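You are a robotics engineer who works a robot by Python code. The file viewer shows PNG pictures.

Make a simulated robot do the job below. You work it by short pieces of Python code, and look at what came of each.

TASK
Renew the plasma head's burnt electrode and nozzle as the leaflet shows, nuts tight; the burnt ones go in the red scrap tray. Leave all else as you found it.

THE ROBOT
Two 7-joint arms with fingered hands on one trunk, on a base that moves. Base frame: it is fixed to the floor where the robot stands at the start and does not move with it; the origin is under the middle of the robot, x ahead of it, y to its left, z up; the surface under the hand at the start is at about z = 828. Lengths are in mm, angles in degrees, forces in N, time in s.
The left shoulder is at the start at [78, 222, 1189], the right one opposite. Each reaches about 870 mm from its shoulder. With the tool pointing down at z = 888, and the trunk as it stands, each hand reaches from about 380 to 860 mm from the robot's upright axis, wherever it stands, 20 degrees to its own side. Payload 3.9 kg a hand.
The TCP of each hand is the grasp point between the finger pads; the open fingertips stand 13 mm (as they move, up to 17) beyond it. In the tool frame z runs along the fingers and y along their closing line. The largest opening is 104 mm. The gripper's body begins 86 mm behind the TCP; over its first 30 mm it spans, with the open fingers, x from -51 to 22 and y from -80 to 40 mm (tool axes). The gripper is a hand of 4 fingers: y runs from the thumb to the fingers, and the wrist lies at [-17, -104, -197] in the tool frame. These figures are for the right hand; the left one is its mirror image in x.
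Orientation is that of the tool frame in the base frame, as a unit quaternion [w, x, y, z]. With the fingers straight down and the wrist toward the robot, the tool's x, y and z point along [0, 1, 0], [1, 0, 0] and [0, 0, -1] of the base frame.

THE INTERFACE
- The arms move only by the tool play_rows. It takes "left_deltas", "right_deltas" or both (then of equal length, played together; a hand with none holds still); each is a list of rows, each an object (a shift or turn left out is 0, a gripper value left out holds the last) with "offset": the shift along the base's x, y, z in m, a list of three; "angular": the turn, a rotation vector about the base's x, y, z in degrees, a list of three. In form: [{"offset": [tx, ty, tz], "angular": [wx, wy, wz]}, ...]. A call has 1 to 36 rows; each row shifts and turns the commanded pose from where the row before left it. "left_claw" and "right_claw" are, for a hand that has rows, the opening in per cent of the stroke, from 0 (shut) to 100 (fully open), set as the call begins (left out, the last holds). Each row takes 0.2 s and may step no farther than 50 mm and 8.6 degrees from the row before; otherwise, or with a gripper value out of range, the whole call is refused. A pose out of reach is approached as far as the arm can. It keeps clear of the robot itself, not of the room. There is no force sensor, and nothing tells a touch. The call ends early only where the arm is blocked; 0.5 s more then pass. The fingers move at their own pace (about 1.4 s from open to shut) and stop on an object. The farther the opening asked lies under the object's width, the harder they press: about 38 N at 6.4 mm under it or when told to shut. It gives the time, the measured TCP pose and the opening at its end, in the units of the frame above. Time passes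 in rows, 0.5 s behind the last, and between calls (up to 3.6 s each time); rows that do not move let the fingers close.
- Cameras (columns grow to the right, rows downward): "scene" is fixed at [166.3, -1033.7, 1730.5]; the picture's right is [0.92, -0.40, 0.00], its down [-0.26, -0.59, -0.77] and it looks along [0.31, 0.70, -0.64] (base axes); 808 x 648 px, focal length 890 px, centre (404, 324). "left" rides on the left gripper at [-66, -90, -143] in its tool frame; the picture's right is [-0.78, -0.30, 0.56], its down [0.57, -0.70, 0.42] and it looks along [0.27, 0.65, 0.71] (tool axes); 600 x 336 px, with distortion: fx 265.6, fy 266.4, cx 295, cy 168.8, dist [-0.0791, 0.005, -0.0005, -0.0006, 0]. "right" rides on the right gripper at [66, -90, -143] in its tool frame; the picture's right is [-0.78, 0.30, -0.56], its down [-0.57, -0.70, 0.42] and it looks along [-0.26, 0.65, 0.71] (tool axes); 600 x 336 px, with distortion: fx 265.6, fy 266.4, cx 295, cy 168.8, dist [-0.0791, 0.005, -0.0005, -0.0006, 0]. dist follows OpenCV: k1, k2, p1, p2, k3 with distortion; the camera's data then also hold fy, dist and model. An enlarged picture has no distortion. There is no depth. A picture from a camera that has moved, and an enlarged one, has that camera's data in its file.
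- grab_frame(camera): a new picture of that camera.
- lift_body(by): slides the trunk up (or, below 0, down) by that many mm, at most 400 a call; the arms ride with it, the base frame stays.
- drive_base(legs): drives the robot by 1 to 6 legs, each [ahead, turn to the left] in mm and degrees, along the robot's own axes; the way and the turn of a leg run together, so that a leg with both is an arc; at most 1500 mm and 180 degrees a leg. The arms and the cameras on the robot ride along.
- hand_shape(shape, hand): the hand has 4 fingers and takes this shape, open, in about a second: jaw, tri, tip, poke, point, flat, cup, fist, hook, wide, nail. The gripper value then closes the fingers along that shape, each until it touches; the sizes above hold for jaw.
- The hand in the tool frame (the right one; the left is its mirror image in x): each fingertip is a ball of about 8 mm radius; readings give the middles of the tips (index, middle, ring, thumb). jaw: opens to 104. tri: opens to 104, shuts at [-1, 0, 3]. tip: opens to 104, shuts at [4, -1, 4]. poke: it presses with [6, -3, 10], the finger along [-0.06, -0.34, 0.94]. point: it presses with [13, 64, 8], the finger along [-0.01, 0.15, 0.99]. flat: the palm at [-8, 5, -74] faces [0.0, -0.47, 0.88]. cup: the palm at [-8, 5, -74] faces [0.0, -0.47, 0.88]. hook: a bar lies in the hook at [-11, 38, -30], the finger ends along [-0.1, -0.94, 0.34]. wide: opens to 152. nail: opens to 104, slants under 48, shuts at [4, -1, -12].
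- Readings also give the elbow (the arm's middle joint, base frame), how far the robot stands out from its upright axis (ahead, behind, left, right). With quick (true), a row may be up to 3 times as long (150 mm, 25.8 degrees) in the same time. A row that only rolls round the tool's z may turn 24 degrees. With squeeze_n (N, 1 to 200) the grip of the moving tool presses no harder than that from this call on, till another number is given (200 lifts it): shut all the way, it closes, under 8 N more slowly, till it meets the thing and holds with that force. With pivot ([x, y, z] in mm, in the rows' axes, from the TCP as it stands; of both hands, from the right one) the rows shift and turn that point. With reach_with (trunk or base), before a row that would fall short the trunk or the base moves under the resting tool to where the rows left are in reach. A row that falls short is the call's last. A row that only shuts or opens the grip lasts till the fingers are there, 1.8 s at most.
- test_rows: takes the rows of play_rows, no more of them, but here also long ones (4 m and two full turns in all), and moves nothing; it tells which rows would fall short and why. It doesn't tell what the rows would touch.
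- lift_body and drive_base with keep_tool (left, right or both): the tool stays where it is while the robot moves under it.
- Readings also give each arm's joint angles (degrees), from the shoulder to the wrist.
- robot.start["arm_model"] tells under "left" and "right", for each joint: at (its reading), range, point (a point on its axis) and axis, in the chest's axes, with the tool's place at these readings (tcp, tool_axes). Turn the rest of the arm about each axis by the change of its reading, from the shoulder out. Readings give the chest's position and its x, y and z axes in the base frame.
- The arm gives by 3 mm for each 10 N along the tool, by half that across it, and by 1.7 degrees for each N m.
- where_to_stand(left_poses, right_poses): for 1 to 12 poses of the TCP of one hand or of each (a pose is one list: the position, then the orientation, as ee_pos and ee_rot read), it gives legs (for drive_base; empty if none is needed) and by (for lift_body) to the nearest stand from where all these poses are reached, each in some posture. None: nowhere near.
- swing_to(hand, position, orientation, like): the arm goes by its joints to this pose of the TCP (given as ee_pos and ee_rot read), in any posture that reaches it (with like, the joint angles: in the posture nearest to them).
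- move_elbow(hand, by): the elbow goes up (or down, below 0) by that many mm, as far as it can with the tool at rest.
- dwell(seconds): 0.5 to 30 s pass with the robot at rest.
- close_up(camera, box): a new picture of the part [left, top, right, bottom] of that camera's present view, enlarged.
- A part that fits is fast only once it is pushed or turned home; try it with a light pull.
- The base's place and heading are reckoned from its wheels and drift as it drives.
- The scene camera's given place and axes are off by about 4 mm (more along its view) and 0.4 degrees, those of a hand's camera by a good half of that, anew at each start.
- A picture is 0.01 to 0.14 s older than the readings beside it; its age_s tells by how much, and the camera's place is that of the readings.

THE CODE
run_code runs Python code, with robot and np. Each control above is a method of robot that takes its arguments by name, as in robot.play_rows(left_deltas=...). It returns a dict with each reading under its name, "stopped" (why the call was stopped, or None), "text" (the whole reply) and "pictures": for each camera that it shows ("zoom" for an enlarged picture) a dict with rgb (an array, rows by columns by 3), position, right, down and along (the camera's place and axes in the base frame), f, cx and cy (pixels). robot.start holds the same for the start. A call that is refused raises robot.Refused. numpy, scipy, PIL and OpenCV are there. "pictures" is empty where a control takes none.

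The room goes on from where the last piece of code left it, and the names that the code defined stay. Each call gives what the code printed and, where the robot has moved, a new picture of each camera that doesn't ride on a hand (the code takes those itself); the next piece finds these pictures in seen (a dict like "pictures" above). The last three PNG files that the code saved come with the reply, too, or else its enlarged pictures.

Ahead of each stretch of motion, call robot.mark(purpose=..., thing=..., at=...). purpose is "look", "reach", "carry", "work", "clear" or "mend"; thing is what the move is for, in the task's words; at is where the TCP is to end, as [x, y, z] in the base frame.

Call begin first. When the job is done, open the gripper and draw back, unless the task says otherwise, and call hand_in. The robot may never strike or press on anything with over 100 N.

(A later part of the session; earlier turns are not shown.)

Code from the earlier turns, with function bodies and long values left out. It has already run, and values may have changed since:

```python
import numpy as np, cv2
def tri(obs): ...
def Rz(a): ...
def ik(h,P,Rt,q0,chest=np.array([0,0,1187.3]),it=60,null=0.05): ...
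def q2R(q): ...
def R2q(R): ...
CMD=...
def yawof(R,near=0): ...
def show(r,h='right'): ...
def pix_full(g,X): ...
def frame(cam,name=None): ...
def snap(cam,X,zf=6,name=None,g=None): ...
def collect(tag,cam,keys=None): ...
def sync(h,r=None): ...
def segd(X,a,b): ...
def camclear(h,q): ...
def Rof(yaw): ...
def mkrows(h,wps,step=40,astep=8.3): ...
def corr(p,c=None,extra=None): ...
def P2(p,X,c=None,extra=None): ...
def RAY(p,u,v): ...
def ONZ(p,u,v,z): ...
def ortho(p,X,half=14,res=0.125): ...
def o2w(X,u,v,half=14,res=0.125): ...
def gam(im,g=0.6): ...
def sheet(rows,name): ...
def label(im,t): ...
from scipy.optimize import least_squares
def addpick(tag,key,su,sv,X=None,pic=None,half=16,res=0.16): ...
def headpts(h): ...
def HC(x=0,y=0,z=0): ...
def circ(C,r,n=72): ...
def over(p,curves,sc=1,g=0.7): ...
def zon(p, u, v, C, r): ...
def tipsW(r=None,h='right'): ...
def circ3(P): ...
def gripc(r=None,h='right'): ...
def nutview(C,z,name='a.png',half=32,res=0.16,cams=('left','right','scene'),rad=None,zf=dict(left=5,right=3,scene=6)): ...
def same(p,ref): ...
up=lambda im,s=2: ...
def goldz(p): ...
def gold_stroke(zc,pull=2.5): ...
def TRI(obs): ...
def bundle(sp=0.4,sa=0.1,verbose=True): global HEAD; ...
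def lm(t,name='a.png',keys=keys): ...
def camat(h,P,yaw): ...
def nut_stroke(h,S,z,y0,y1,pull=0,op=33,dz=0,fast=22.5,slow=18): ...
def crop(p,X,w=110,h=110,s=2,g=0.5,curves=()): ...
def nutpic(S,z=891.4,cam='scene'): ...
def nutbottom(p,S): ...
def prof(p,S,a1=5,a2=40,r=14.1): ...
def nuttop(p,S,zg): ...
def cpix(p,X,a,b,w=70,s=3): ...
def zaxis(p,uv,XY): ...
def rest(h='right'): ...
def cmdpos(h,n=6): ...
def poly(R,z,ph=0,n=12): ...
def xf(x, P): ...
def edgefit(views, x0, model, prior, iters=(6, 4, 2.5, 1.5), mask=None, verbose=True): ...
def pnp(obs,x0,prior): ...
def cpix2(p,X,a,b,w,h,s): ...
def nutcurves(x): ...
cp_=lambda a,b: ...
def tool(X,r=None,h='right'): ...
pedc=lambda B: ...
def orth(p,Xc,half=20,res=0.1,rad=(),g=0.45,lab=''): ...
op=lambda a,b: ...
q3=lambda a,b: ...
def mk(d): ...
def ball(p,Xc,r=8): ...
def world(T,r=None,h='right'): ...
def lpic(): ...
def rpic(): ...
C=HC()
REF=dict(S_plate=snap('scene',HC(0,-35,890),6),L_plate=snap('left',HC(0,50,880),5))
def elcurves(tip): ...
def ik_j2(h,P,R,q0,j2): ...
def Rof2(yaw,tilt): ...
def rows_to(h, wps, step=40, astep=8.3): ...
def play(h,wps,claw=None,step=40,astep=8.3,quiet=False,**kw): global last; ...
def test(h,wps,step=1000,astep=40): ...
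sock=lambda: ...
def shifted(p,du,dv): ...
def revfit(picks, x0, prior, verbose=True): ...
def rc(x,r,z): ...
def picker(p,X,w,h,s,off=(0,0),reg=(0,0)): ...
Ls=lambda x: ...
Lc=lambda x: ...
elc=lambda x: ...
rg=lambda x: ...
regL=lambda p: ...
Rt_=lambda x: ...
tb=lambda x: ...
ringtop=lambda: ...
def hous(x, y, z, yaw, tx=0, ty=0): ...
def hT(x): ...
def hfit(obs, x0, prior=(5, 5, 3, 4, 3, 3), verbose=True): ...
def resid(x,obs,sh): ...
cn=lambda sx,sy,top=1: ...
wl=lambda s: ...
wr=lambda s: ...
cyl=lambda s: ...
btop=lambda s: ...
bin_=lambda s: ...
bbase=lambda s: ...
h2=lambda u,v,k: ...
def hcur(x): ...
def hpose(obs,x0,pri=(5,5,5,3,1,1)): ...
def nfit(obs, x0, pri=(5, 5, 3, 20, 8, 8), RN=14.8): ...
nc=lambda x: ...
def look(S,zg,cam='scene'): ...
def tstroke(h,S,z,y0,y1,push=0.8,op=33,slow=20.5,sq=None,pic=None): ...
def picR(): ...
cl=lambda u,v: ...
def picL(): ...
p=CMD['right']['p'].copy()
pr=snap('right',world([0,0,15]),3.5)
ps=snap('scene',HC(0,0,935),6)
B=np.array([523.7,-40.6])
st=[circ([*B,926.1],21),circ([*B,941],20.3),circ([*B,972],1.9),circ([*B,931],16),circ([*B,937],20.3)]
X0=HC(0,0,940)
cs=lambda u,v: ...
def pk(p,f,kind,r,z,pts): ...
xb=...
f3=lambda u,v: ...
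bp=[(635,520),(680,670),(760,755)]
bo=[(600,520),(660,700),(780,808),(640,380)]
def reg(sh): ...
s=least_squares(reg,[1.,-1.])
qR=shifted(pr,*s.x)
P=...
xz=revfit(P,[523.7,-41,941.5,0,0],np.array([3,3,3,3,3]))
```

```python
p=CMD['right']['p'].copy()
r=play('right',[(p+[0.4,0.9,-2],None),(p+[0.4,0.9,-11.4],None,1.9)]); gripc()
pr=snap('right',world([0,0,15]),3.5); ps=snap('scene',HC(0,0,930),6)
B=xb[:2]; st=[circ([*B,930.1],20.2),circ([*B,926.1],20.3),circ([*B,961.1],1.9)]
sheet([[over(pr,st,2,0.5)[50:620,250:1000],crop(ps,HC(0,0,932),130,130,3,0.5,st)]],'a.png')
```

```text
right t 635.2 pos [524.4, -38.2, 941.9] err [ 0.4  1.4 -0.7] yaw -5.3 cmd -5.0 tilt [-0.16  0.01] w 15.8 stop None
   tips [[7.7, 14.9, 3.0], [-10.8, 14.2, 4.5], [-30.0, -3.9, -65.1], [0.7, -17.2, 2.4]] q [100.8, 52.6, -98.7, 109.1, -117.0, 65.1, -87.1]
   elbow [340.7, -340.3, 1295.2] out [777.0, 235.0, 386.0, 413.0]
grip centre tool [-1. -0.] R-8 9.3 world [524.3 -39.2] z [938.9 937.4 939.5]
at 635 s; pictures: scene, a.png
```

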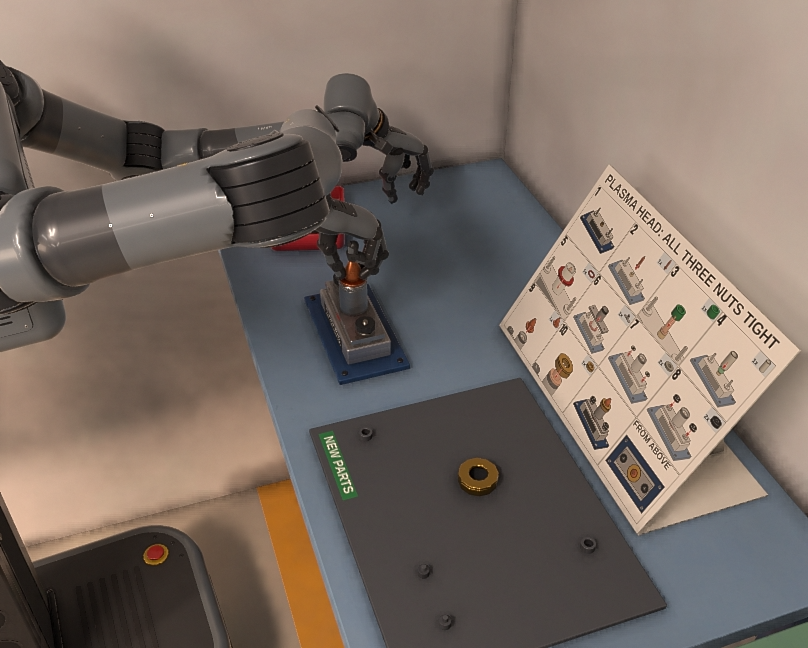

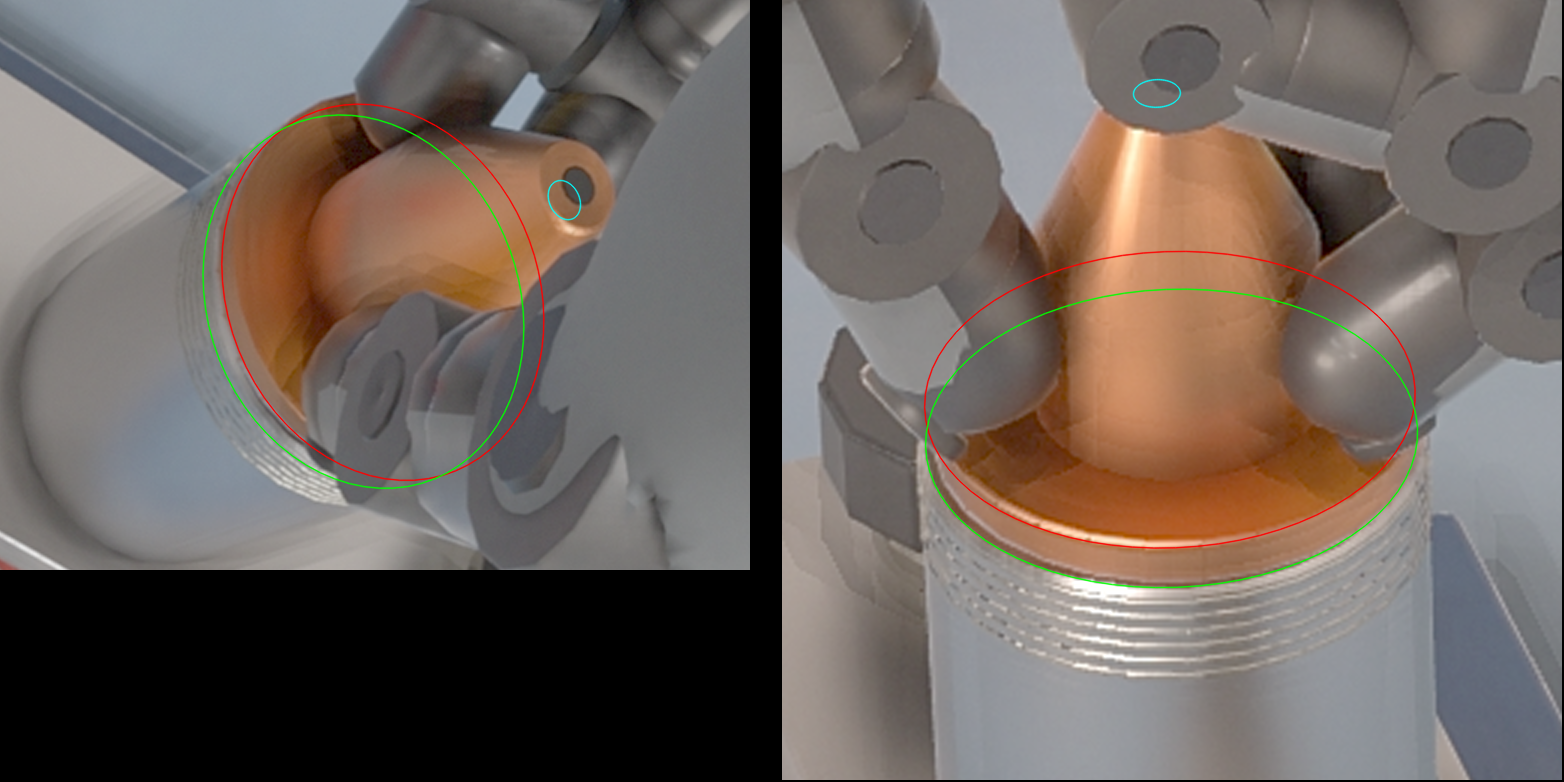

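```python
pg=snap('scene',[560,-385,838],6); X0=[560,-385,838]
sheet([[crop(pg,X0,150,140,5,0.6,[circ([560,-385,843],25.5),circ([560,-385,843],13),circ([560,-385,828],25.5)])]],'a.png')
```

```text
at 635 s; pictures: a.png
```

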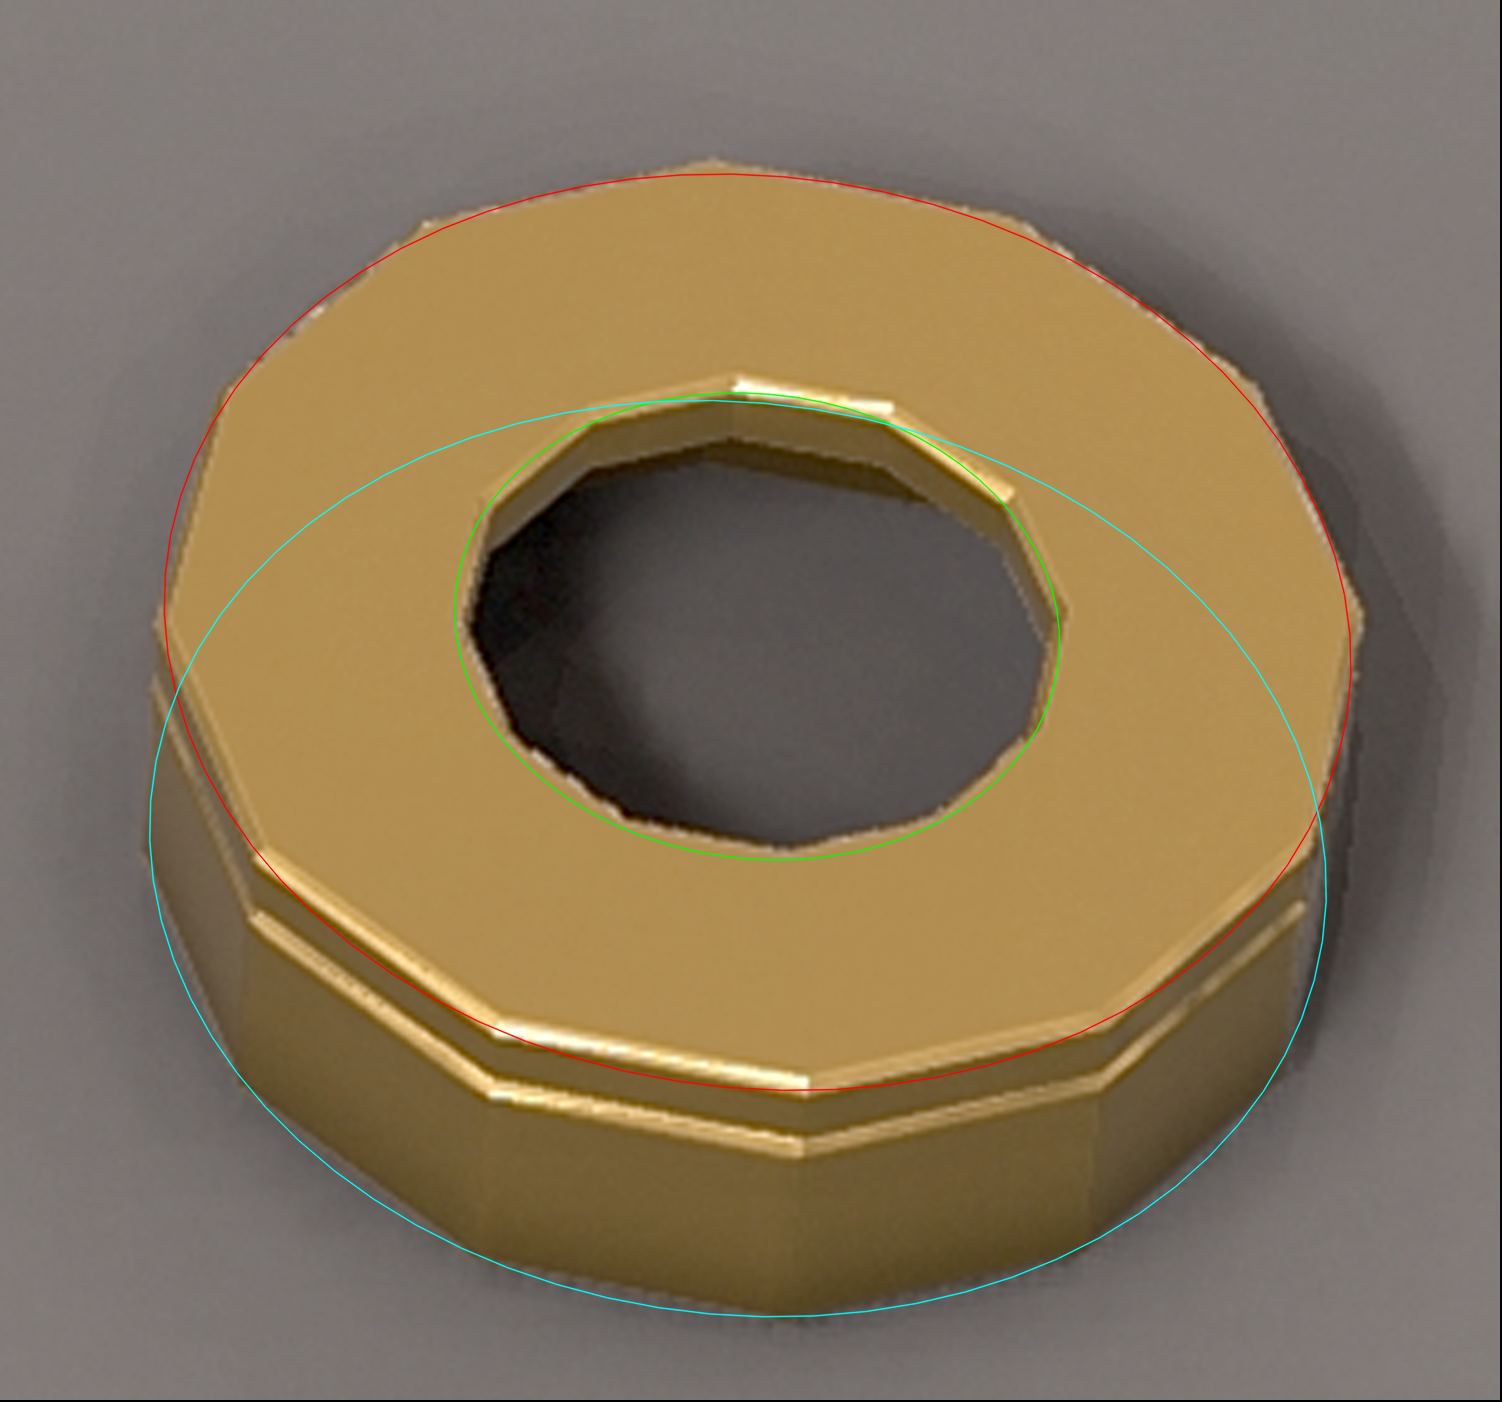

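```python
V=np.array([ONZ(pg,*cpix2(pg,X0,u,v,150,140,5),842.6) for u,v in [(808,1092),(497,1036),(256,861),(154,624),(221,392),(424,222),(712,159),(1019,216),(1257,384),(1365,615),(1313,850),(1110,1028)]])
G=V[:,:2].mean(0); RG=np.hypot(*(V[:,:2]-G).T).mean(); phg=np.degrees(np.angle(np.exp(12j*np.arctan2(*(V[:,:2]-G).T[::-1])).mean()))/12; print(G,RG,phg)
robot.mark(purpose='clear',thing='new nozzle',at=[524,-42,978])
p=CMD['right']['p'].copy()
r=play('right',[(None,None),(None,None),([p[0],p[1],955],None,13),([p[0],p[1]-4,978],None,24)],claw=64,quiet=True)
REF['S_noz']=snap('scene',HC(0,0,925),6); REF['R_noz']=snap('right',HC(0,0,935),3)
robot.mark(purpose='reach',thing='brass cap nut',at=[G[0],G[1],841.3])
yg=-5.
r=play('right',[([532,-130,970],None,44),([555,-340,900],yg,45),([G[0],G[1],866],None,29),([G[0],G[1],857],None,9)],claw=64)
pr=snap('right',[*G,843],3); gripc()
sheet([[over(REF['S_noz'],[],1,0.6),over(REF['R_noz'],[],1.5,0.6)],[over(pr,[circ([*G,842.6],RG),circ([*G,842.6],13)],1.5,0.6)]],'a.png')
```

```text
[ 560.47934639 -384.54772205] 26.07551198689833 7.011107616851036
right t 640.3 pos [560.1, -382.0, 854.3] err [-0.4  2.5 -2.7] yaw -5.3 cmd -5.0 tilt [-0.32  0.01] w 66.7 stop None
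   tips [[10.7, 41.0, 3.5], [-10.4, 40.2, 4.0], [-29.8, -7.5, -53.9], [0.5, -42.8, 2.8]] q [84.3, 90.1, -113.2, 95.5, -105.5, 23.6, -136.7]
   elbow [199.4, -479.4, 1263.4] out [777.0, 235.0, 386.0, 550.0]
grip centre tool [ 1.7 -0.4] R-8 34.4 world [ 559.8 -380.3] z [850.6 850.1 851.7]
at 640 s; pictures: scene, a.png
```

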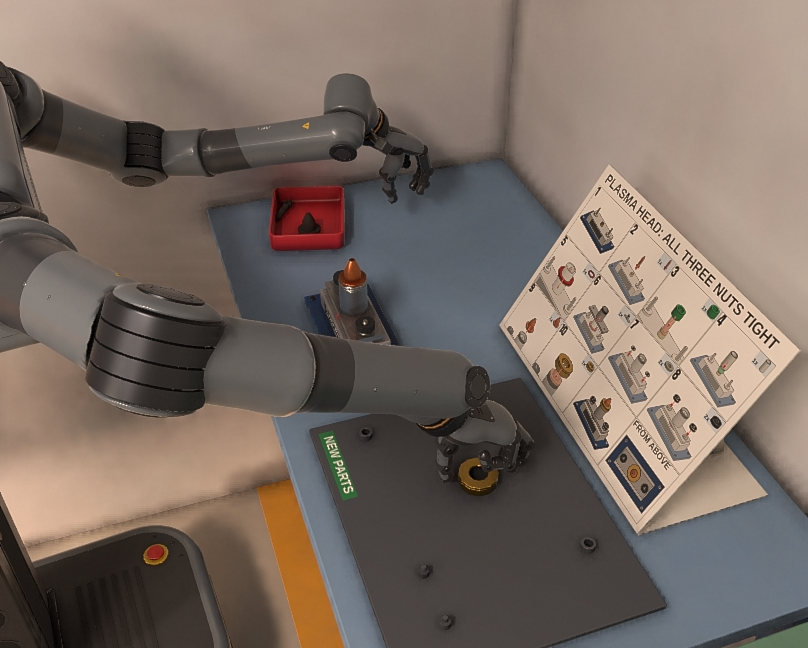

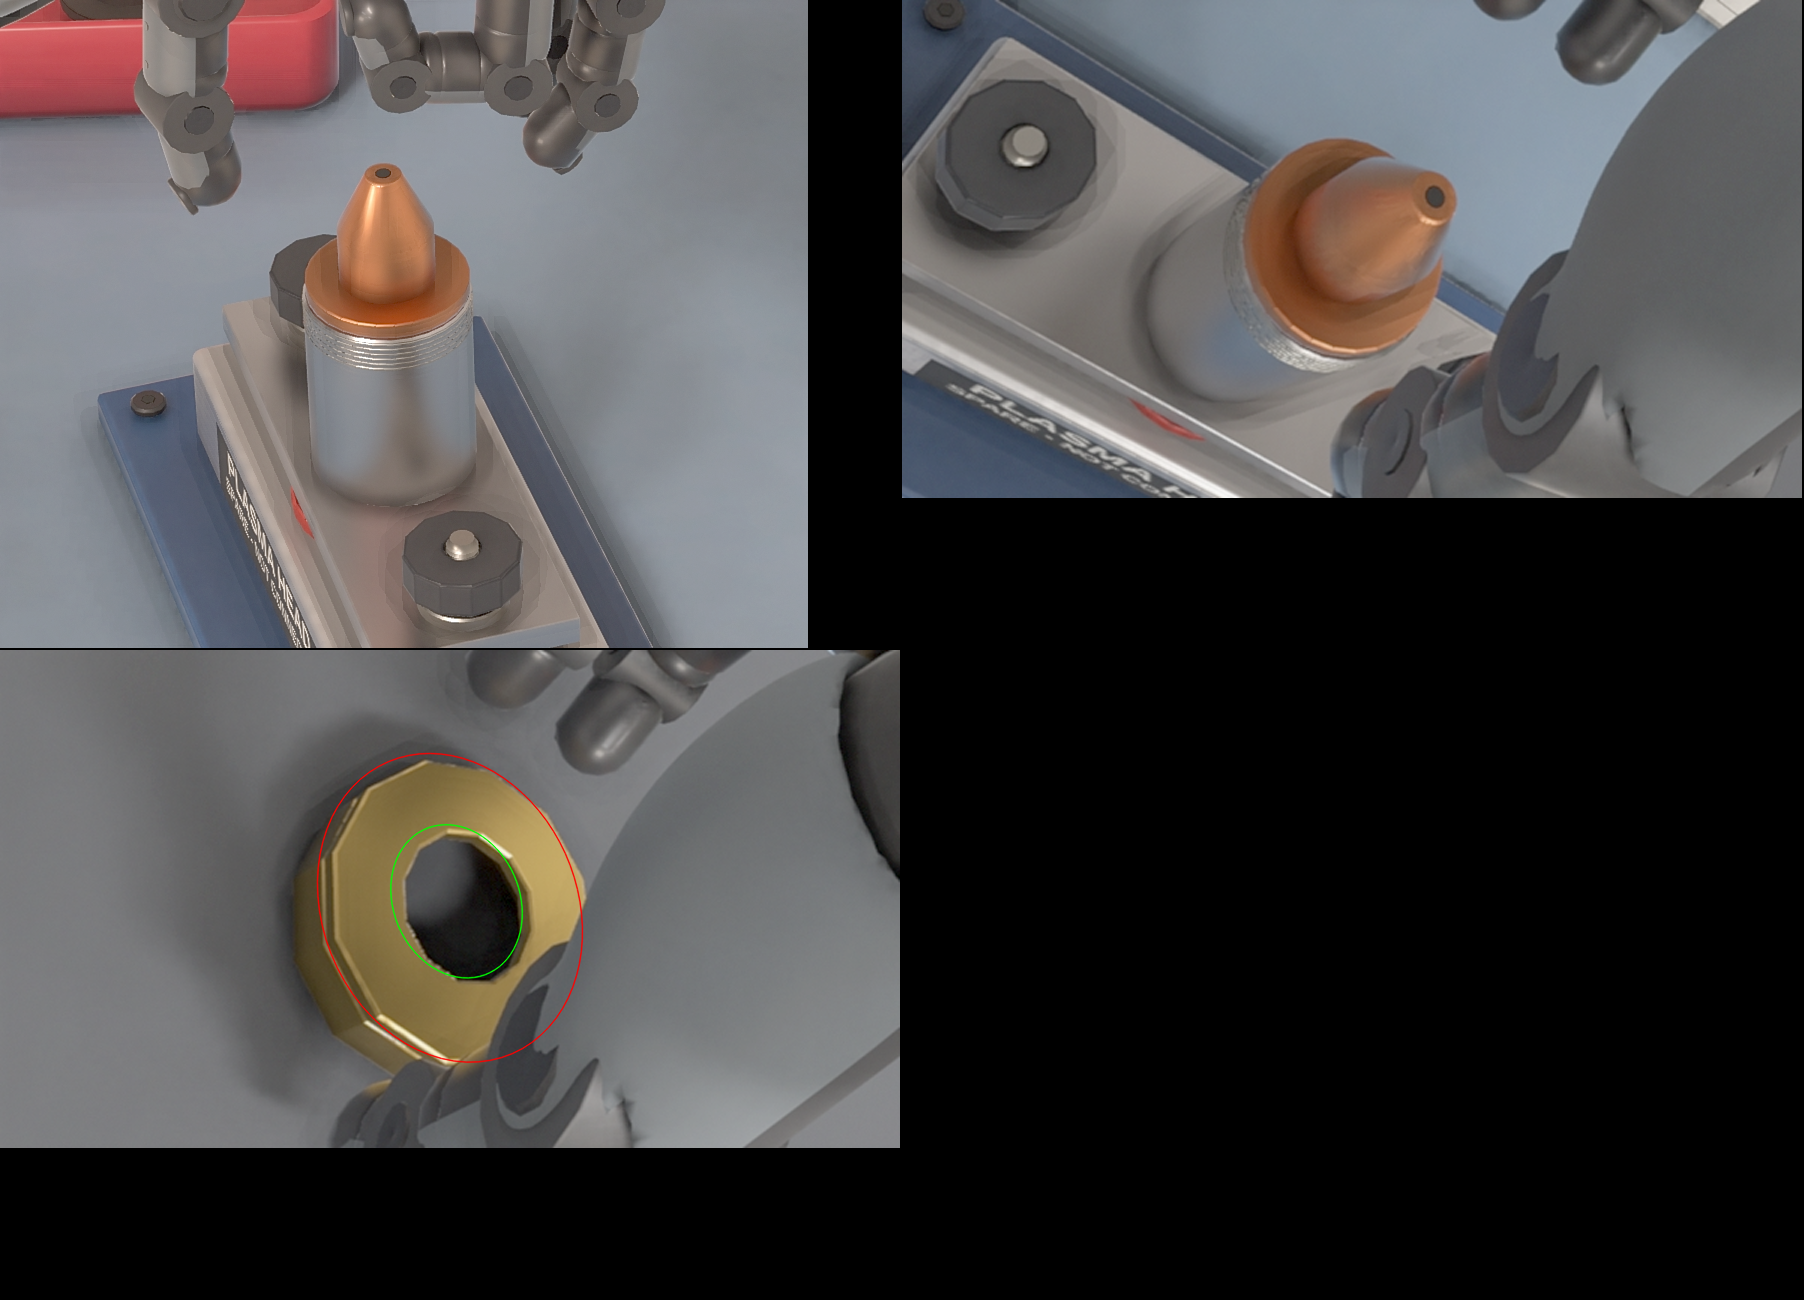

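```python
r=play('right',[([G[0],G[1]-1.8,848],None,10),([G[0],G[1]-1.8,842.5],None,6)],claw=64); gripc()
r=play('right',[(None,None)]*3,claw=0,squeeze_n=25); gripc()
robot.mark(purpose='carry',thing='brass cap nut',at=[C[0],C[1],934])
p=CMD['right']['p'].copy()
r=play('right',[(p+[0,0,8],None,8),(p+[0,0,32],None,24)]); gripc()
pr=snap('right',world([0,0,0]),3); ps=snap('scene',world([0,0,5]),6)
sheet([[over(pr,[],3,0.6)]],'a.png'); X0=world([0,0,5]); sheet([[crop(ps,X0,170,140,4,0.6,[])]],'b.png')
```

```text
right t 641.1 pos [559.6, -387.2, 841.9] err [-0.9 -0.9 -0.6] yaw -5.3 cmd -5.0 tilt [-0.32  0.01] w 66.7 stop None
   tips [[10.7, 41.0, 3.5], [-10.4, 40.2, 4.0], [-29.8, -7.5, -53.9], [0.5, -42.8, 2.8]] q [85.3, 88.4, -116.3, 94.3, -106.8, 21.6, -134.4]
   elbow [205.0, -477.3, 1260.0] out [777.0, 235.0, 386.0, 547.0]
grip centre tool [ 1.7 -0.4] R-8 34.4 world [ 559.3 -385.5] z [838.2 837.7 839.3]
right t 643.1 pos [559.6, -387.5, 841.7] err [-0.9 -1.2 -0.8] yaw -5.3 cmd -5.0 tilt [-0.32  0.01] w 38.7 stop None
   tips [[8.8, 28.4, 3.4], [-10.7, 29.1, 3.7], [-30.2, -7.4, -60.5], [-0.9, -31.5, 2.4]] q [85.2, 88.3, -116.3, 94.2, -106.9, 21.5, -134.4]
   elbow [207.6, -478.3, 1257.4] out [777.0, 235.0, 386.0, 547.0]
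grip centre tool [-2.  -0.6] R-8 22.9 world [ 558.8 -389.4] z [838.1 837.8 839.5]
right t 644.0 pos [558.4, -387.4, 875.1] err [-2.1 -1.1  0.6] yaw -5.3 cmd -5.0 tilt [-0.16  0.01] w 38.6 stop None
   tips [[8.8, 28.4, 3.4], [-10.7, 29.1, 3.7], [-30.1, -5.3, -64.3], [-0.9, -31.5, 2.4]] q [88.1, 92.7, -115.2, 97.0, -102.1, 25.0, -140.4]
   elbow [186.5, -482.3, 1270.2] out [777.0, 235.0, 386.0, 552.0]
grip centre tool [-2.  -0.6] R-8 22.9 world [ 557.6 -389.3] z [871.6 871.3 872.8]
at 644 s; pictures: scene, a.png, b.png
```

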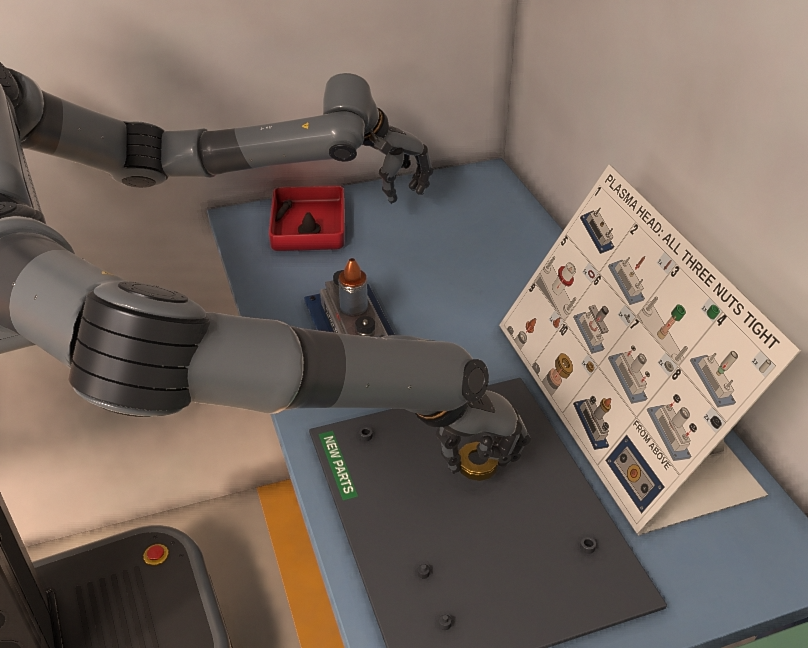

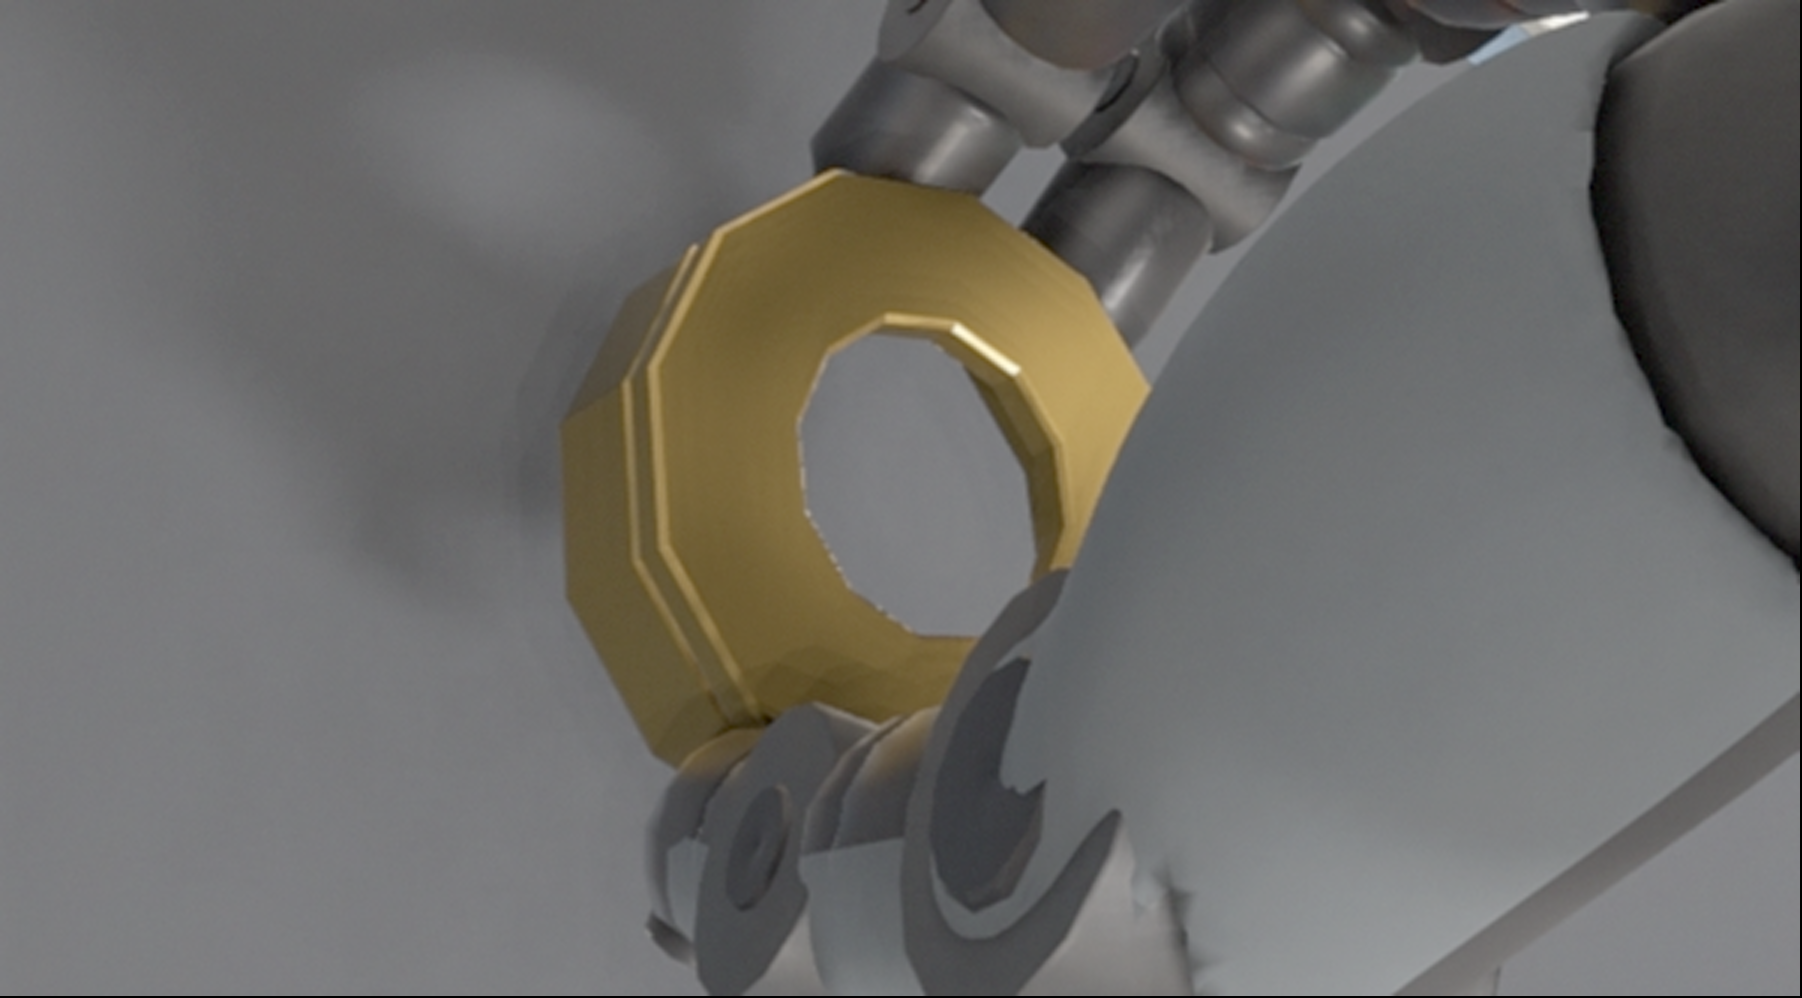

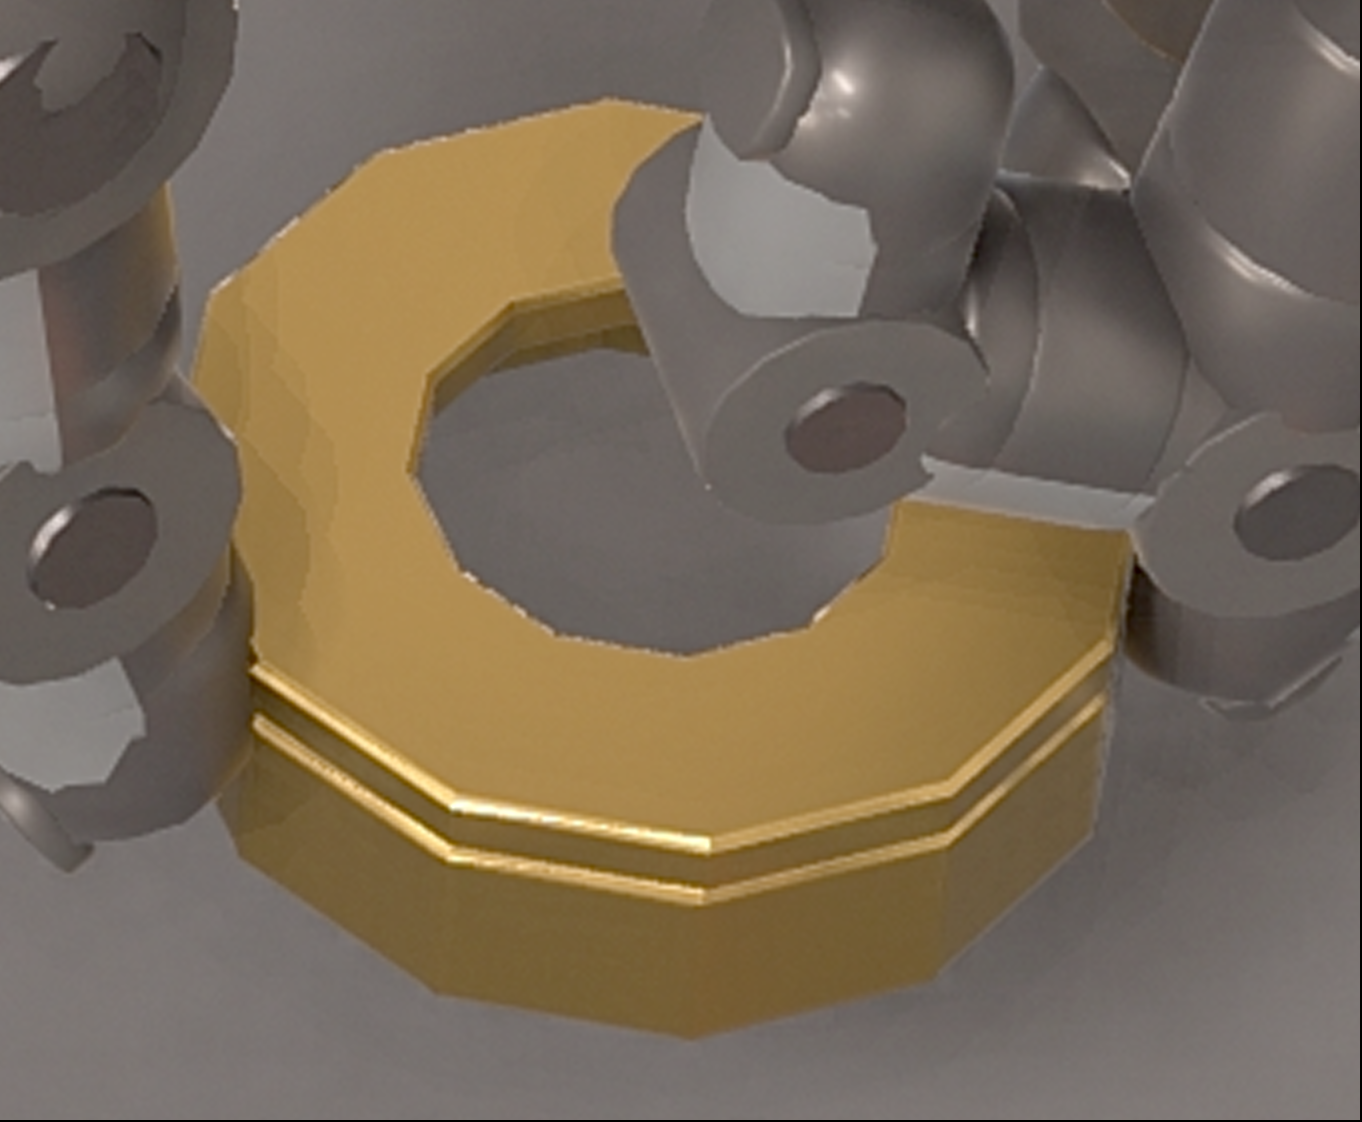

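```python
def gfit(obs,x0,pri=(5,5,3,20,6,6)):
    rays=[RAY(p,*uv) for p,uv,k in obs]; best=None
    for ph0 in (0,10,20):
        x0=np.array(x0,float); x0[3]=ph0
        def f(x):
            r=[]
            for (o,d),(p,uv,k) in zip(rays,obs):
                P=xf(x,poly(RG,-0.4)) if k=='t' else xf(x,poly(RG,-14.6))
                e=np.cross(d,P-o); r+=list(e[np.argmin((e**2).sum(1))])
            return np.r_[np.array(r)/0.15,(x-x0)/pri]
        s=least_squares(f,x0,loss='soft_l1')
        if best is None or s.cost<best.cost: best=s
    s=best; sd=np.sqrt(np.diag(np.linalg.inv(s.jac.T@s.jac))); x=s.x
    print('cap',x.round(2).tolist(),'sd',sd.round(2).tolist(),'rms',(np.std(s.fun[:-6])*0.15).round(2)); return x
cs=lambda u,v:cpix2(ps,X0,u,v,170,140,4)
obs=[(ps,cs(*q),'t') for q in [(709,850),(452,809),(252,672),(950,794),(1112,650),(210,295),(380,153),(610,97)]]+[(ps,cs(*q),'b') for q in [(694,1039),(436,993),(240,856),(936,979),(1091,833)]]
obs+=[(pr,h2(*q,3),'t') for q in [(834,169),(716,231),(648,367),(658,548),(977,195),(1086,277)]]+[(pr,h2(*q,3),'b') for q in [(561,426),(567,597),(655,757),(627,297)]]
xg=gfit(obs,[559,-387,875,0,0,0]); gt=tool(xg[:3]); print(gt)
off=Rof2(10,np.zeros(2))@gt; T=np.array([xb[0],xb[1]-0.3,958])-off; print(T)
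r=play('right',[([555,-345,915],-3,40),([535,-150,990],5,46),([T[0]+1,T[1]-20,992],10,38),([T[0],T[1],985],None,14),(T,None,10)]); gripc()
pr=snap('right',world([0,0,5]),3); ps=snap('scene',HC(0,0,945),6)
gc=lambda x:[xf(x,poly(RG,-0.4)),xf(x,poly(RG,-14.6)),xf(x,poly(13.2,0))]
x=np.array([xb[0],xb[1]-0.3,958,xg[3]+15,0,0]); nzc=[circ([*xb[:2],961.1],1.9),circ([*xb[:2],930.1],20.2)]
sheet([[over(pr,gc(x)+nzc,3,0.6)]],'a.png'); X0=HC(0,0,945); sheet([[crop(ps,X0,170,140,4,0.6,gc(x)+nzc)]],'b.png')
```

```text
cap [557.25, -387.27, 878.22, 7.05, 0.88, -1.5] sd [0.1, 0.08, 0.14, 0.2, 0.4, 0.34] rms 0.52
[ 0.02503247 -1.16925543 -3.11545199]
[525.24993847 -39.45526585 954.88454801]
right t 647.5 pos [524.9, -40.6, 954.7] err [-0.3 -1.1 -0.2] yaw 10.1 cmd 10.0 tilt [-0.32 -0.03] w 38.1 stop None
   tips [[8.8, 28.4, 3.4], [-11.0, 27.8, 4.0], [-29.6, -3.7, -64.1], [-0.2, -30.6, 3.1]] q [102.6, 58.5, -100.7, 110.8, -113.7, 53.2, -104.1]
   elbow [319.4, -363.7, 1307.5] out [777.0, 235.0, 386.0, 438.0]
grip centre tool [-0.2 -0.4] R-8 22.2 world [524.5 -40.9] z [951.1 950.5 951.8]
at 648 s; pictures: scene, a.png, b.png
```

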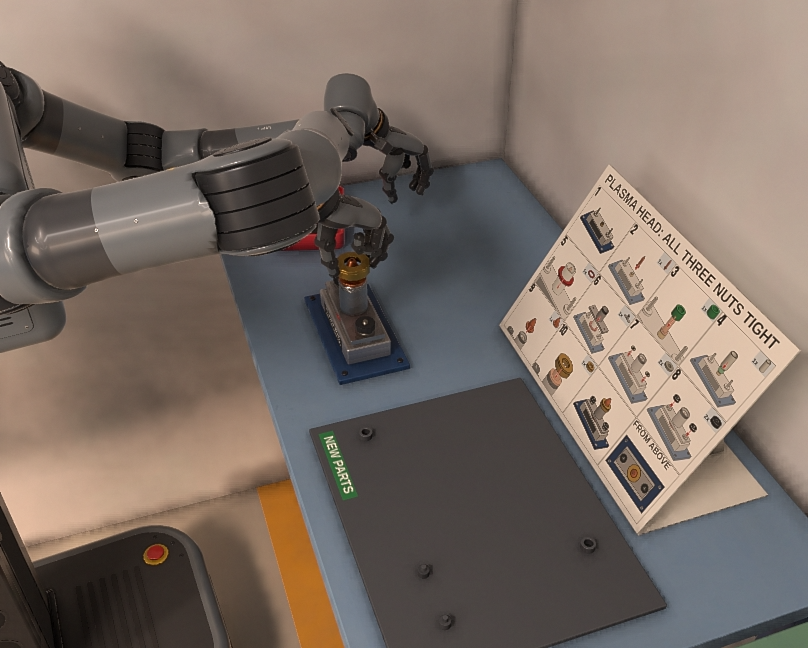

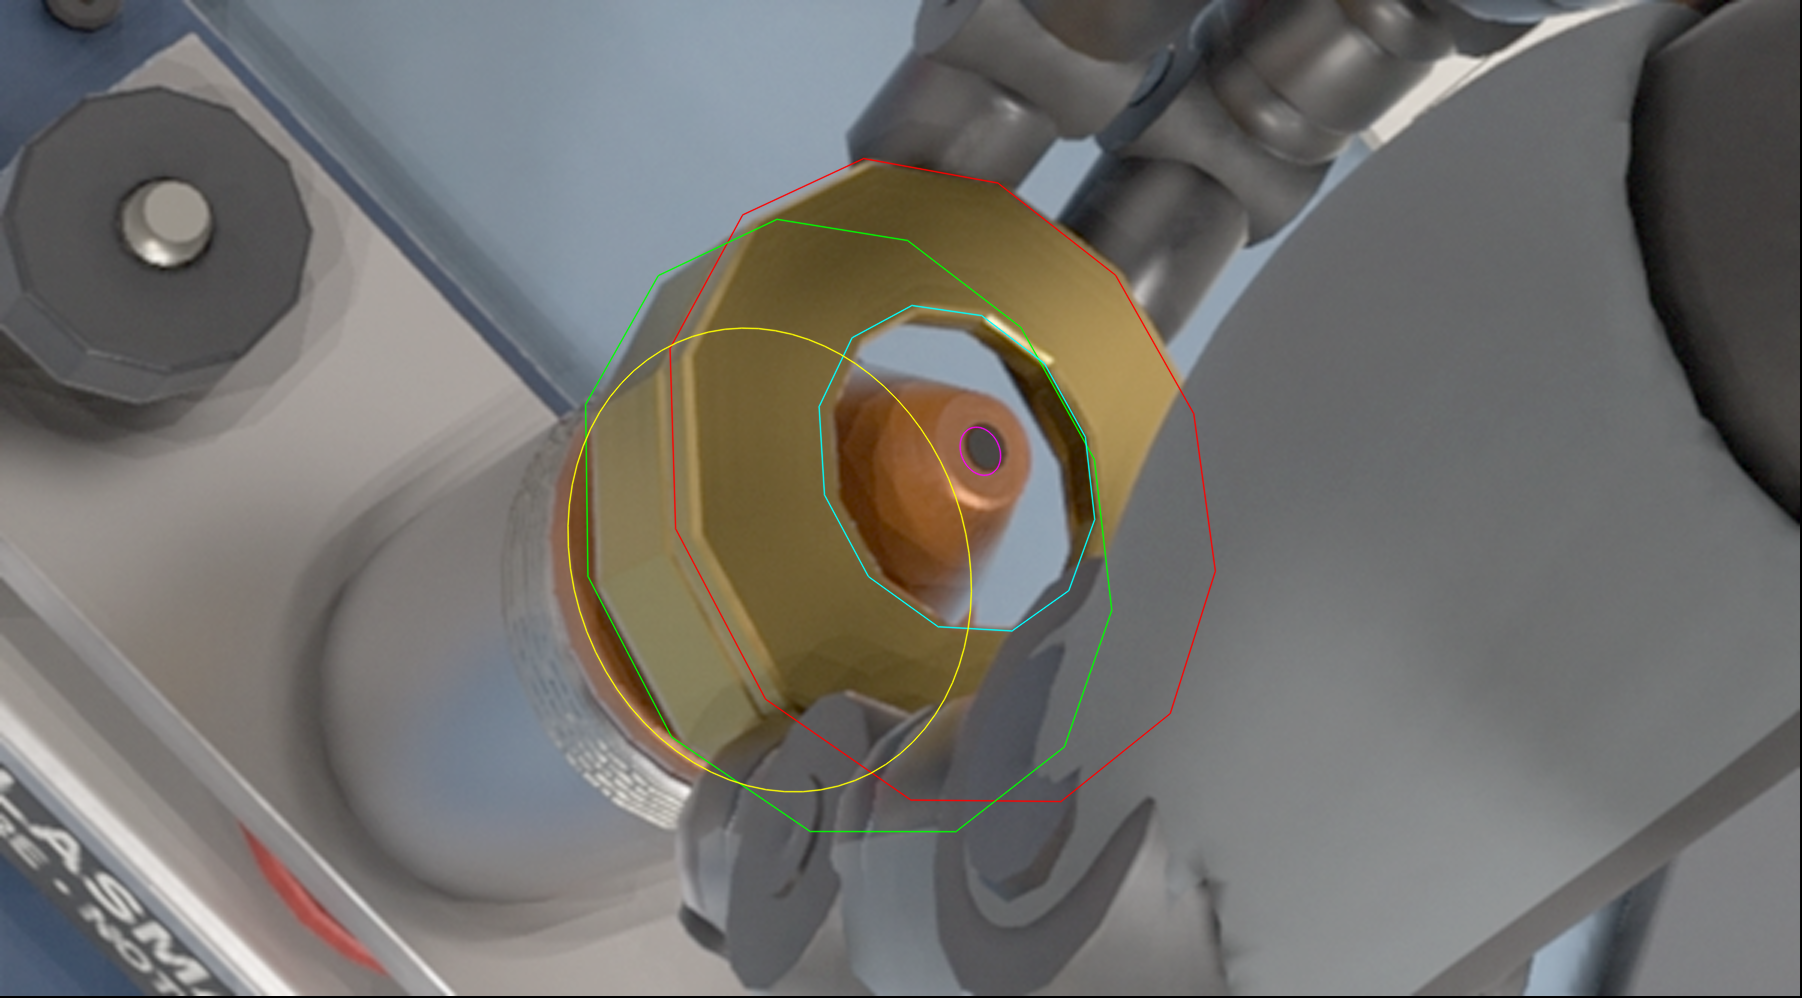

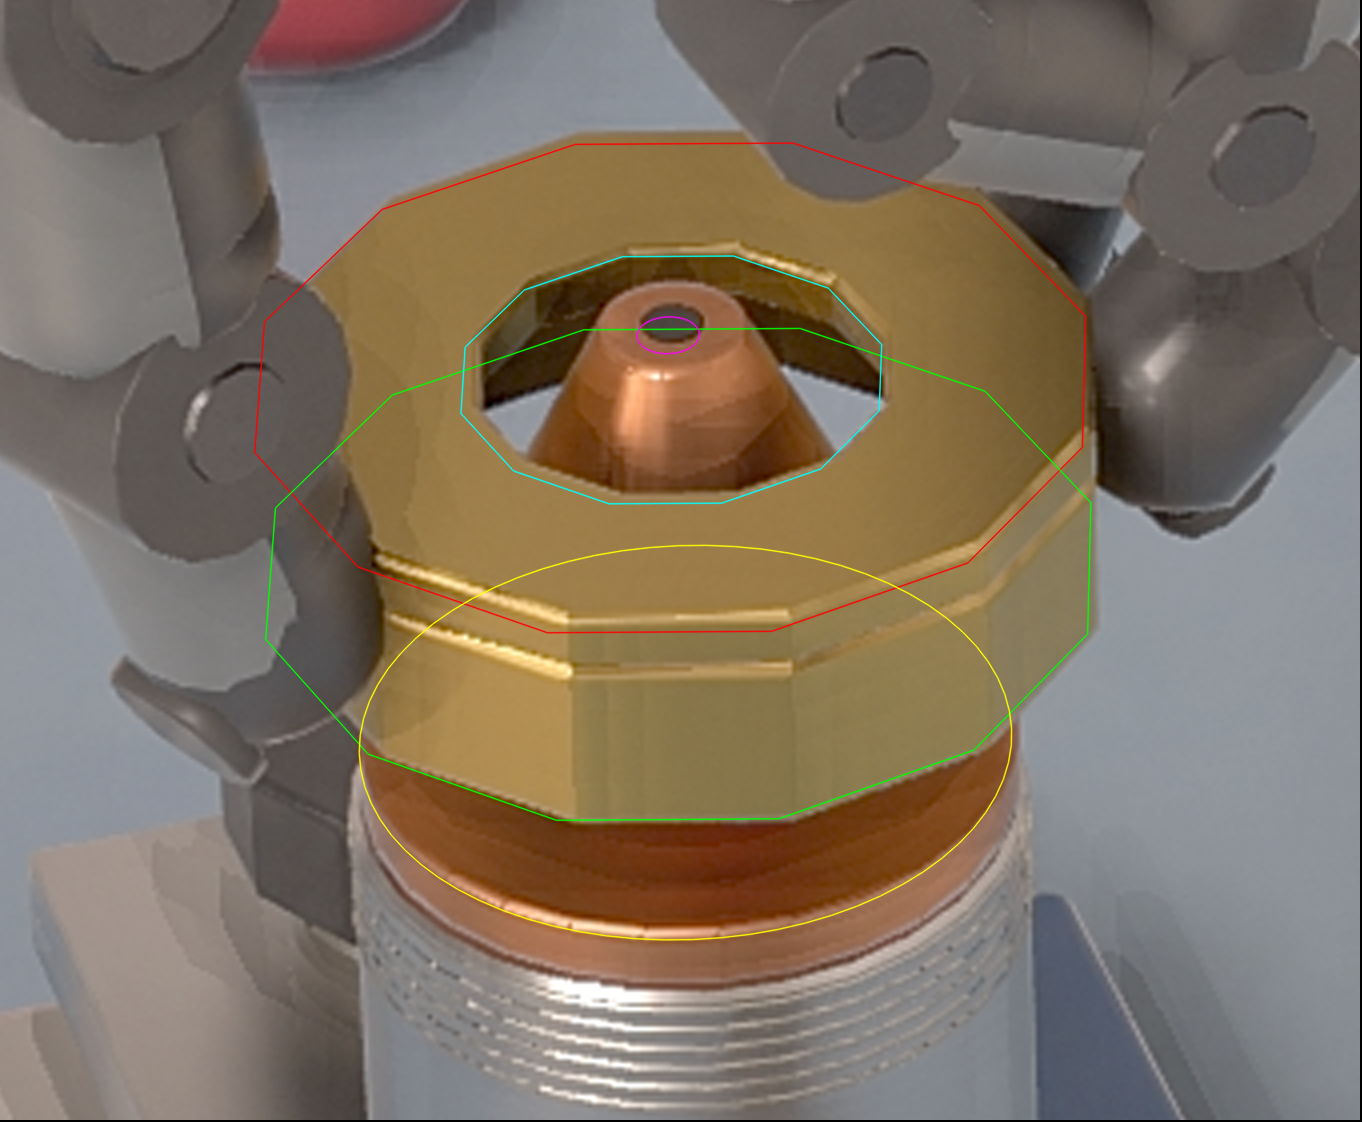

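```python
p=CMD['right']['p'].copy()
r=play('right',[(p+[-0.5,0.3,-6],None,6.1),(p+[-0.5,0.3,-20.2],None,2.1)]); gripc()
pr=snap('right',world([0,0,5]),3); ps=snap('scene',HC(0,0,930),6)
x=np.array([xb[0],xb[1],938.5,xg[3]+15,0,0]); print(goldz(ps))
X0=HC(0,0,930); sheet([[crop(ps,X0,170,160,3,0.6,gc(x)+nzc),over(pr,gc(x)+nzc,2,0.6)[:,250:950]]],'a.png')
```

```text
right t 649.5 pos [524.0, -39.8, 936.5] err [-0.7 -0.6  1.8] yaw 10.1 cmd 10.0 tilt [-0.16 -0.01] w 38.0 stop None
   tips [[8.8, 28.4, 3.4], [-11.0, 27.8, 4.0], [-29.6, -3.7, -64.1], [-0.2, -30.6, 3.1]] q [100.8, 57.0, -101.3, 110.3, -116.8, 52.5, -101.8]
   elbow [329.7, -358.8, 1296.0] out [777.0, 235.0, 386.0, 434.0]
grip centre tool [-0.2 -0.4] R-8 22.2 world [523.6 -40.1] z [933.  932.4 933.5]
(np.float64(924.09), np.float64(0.25))
at 650 s; pictures: scene
```

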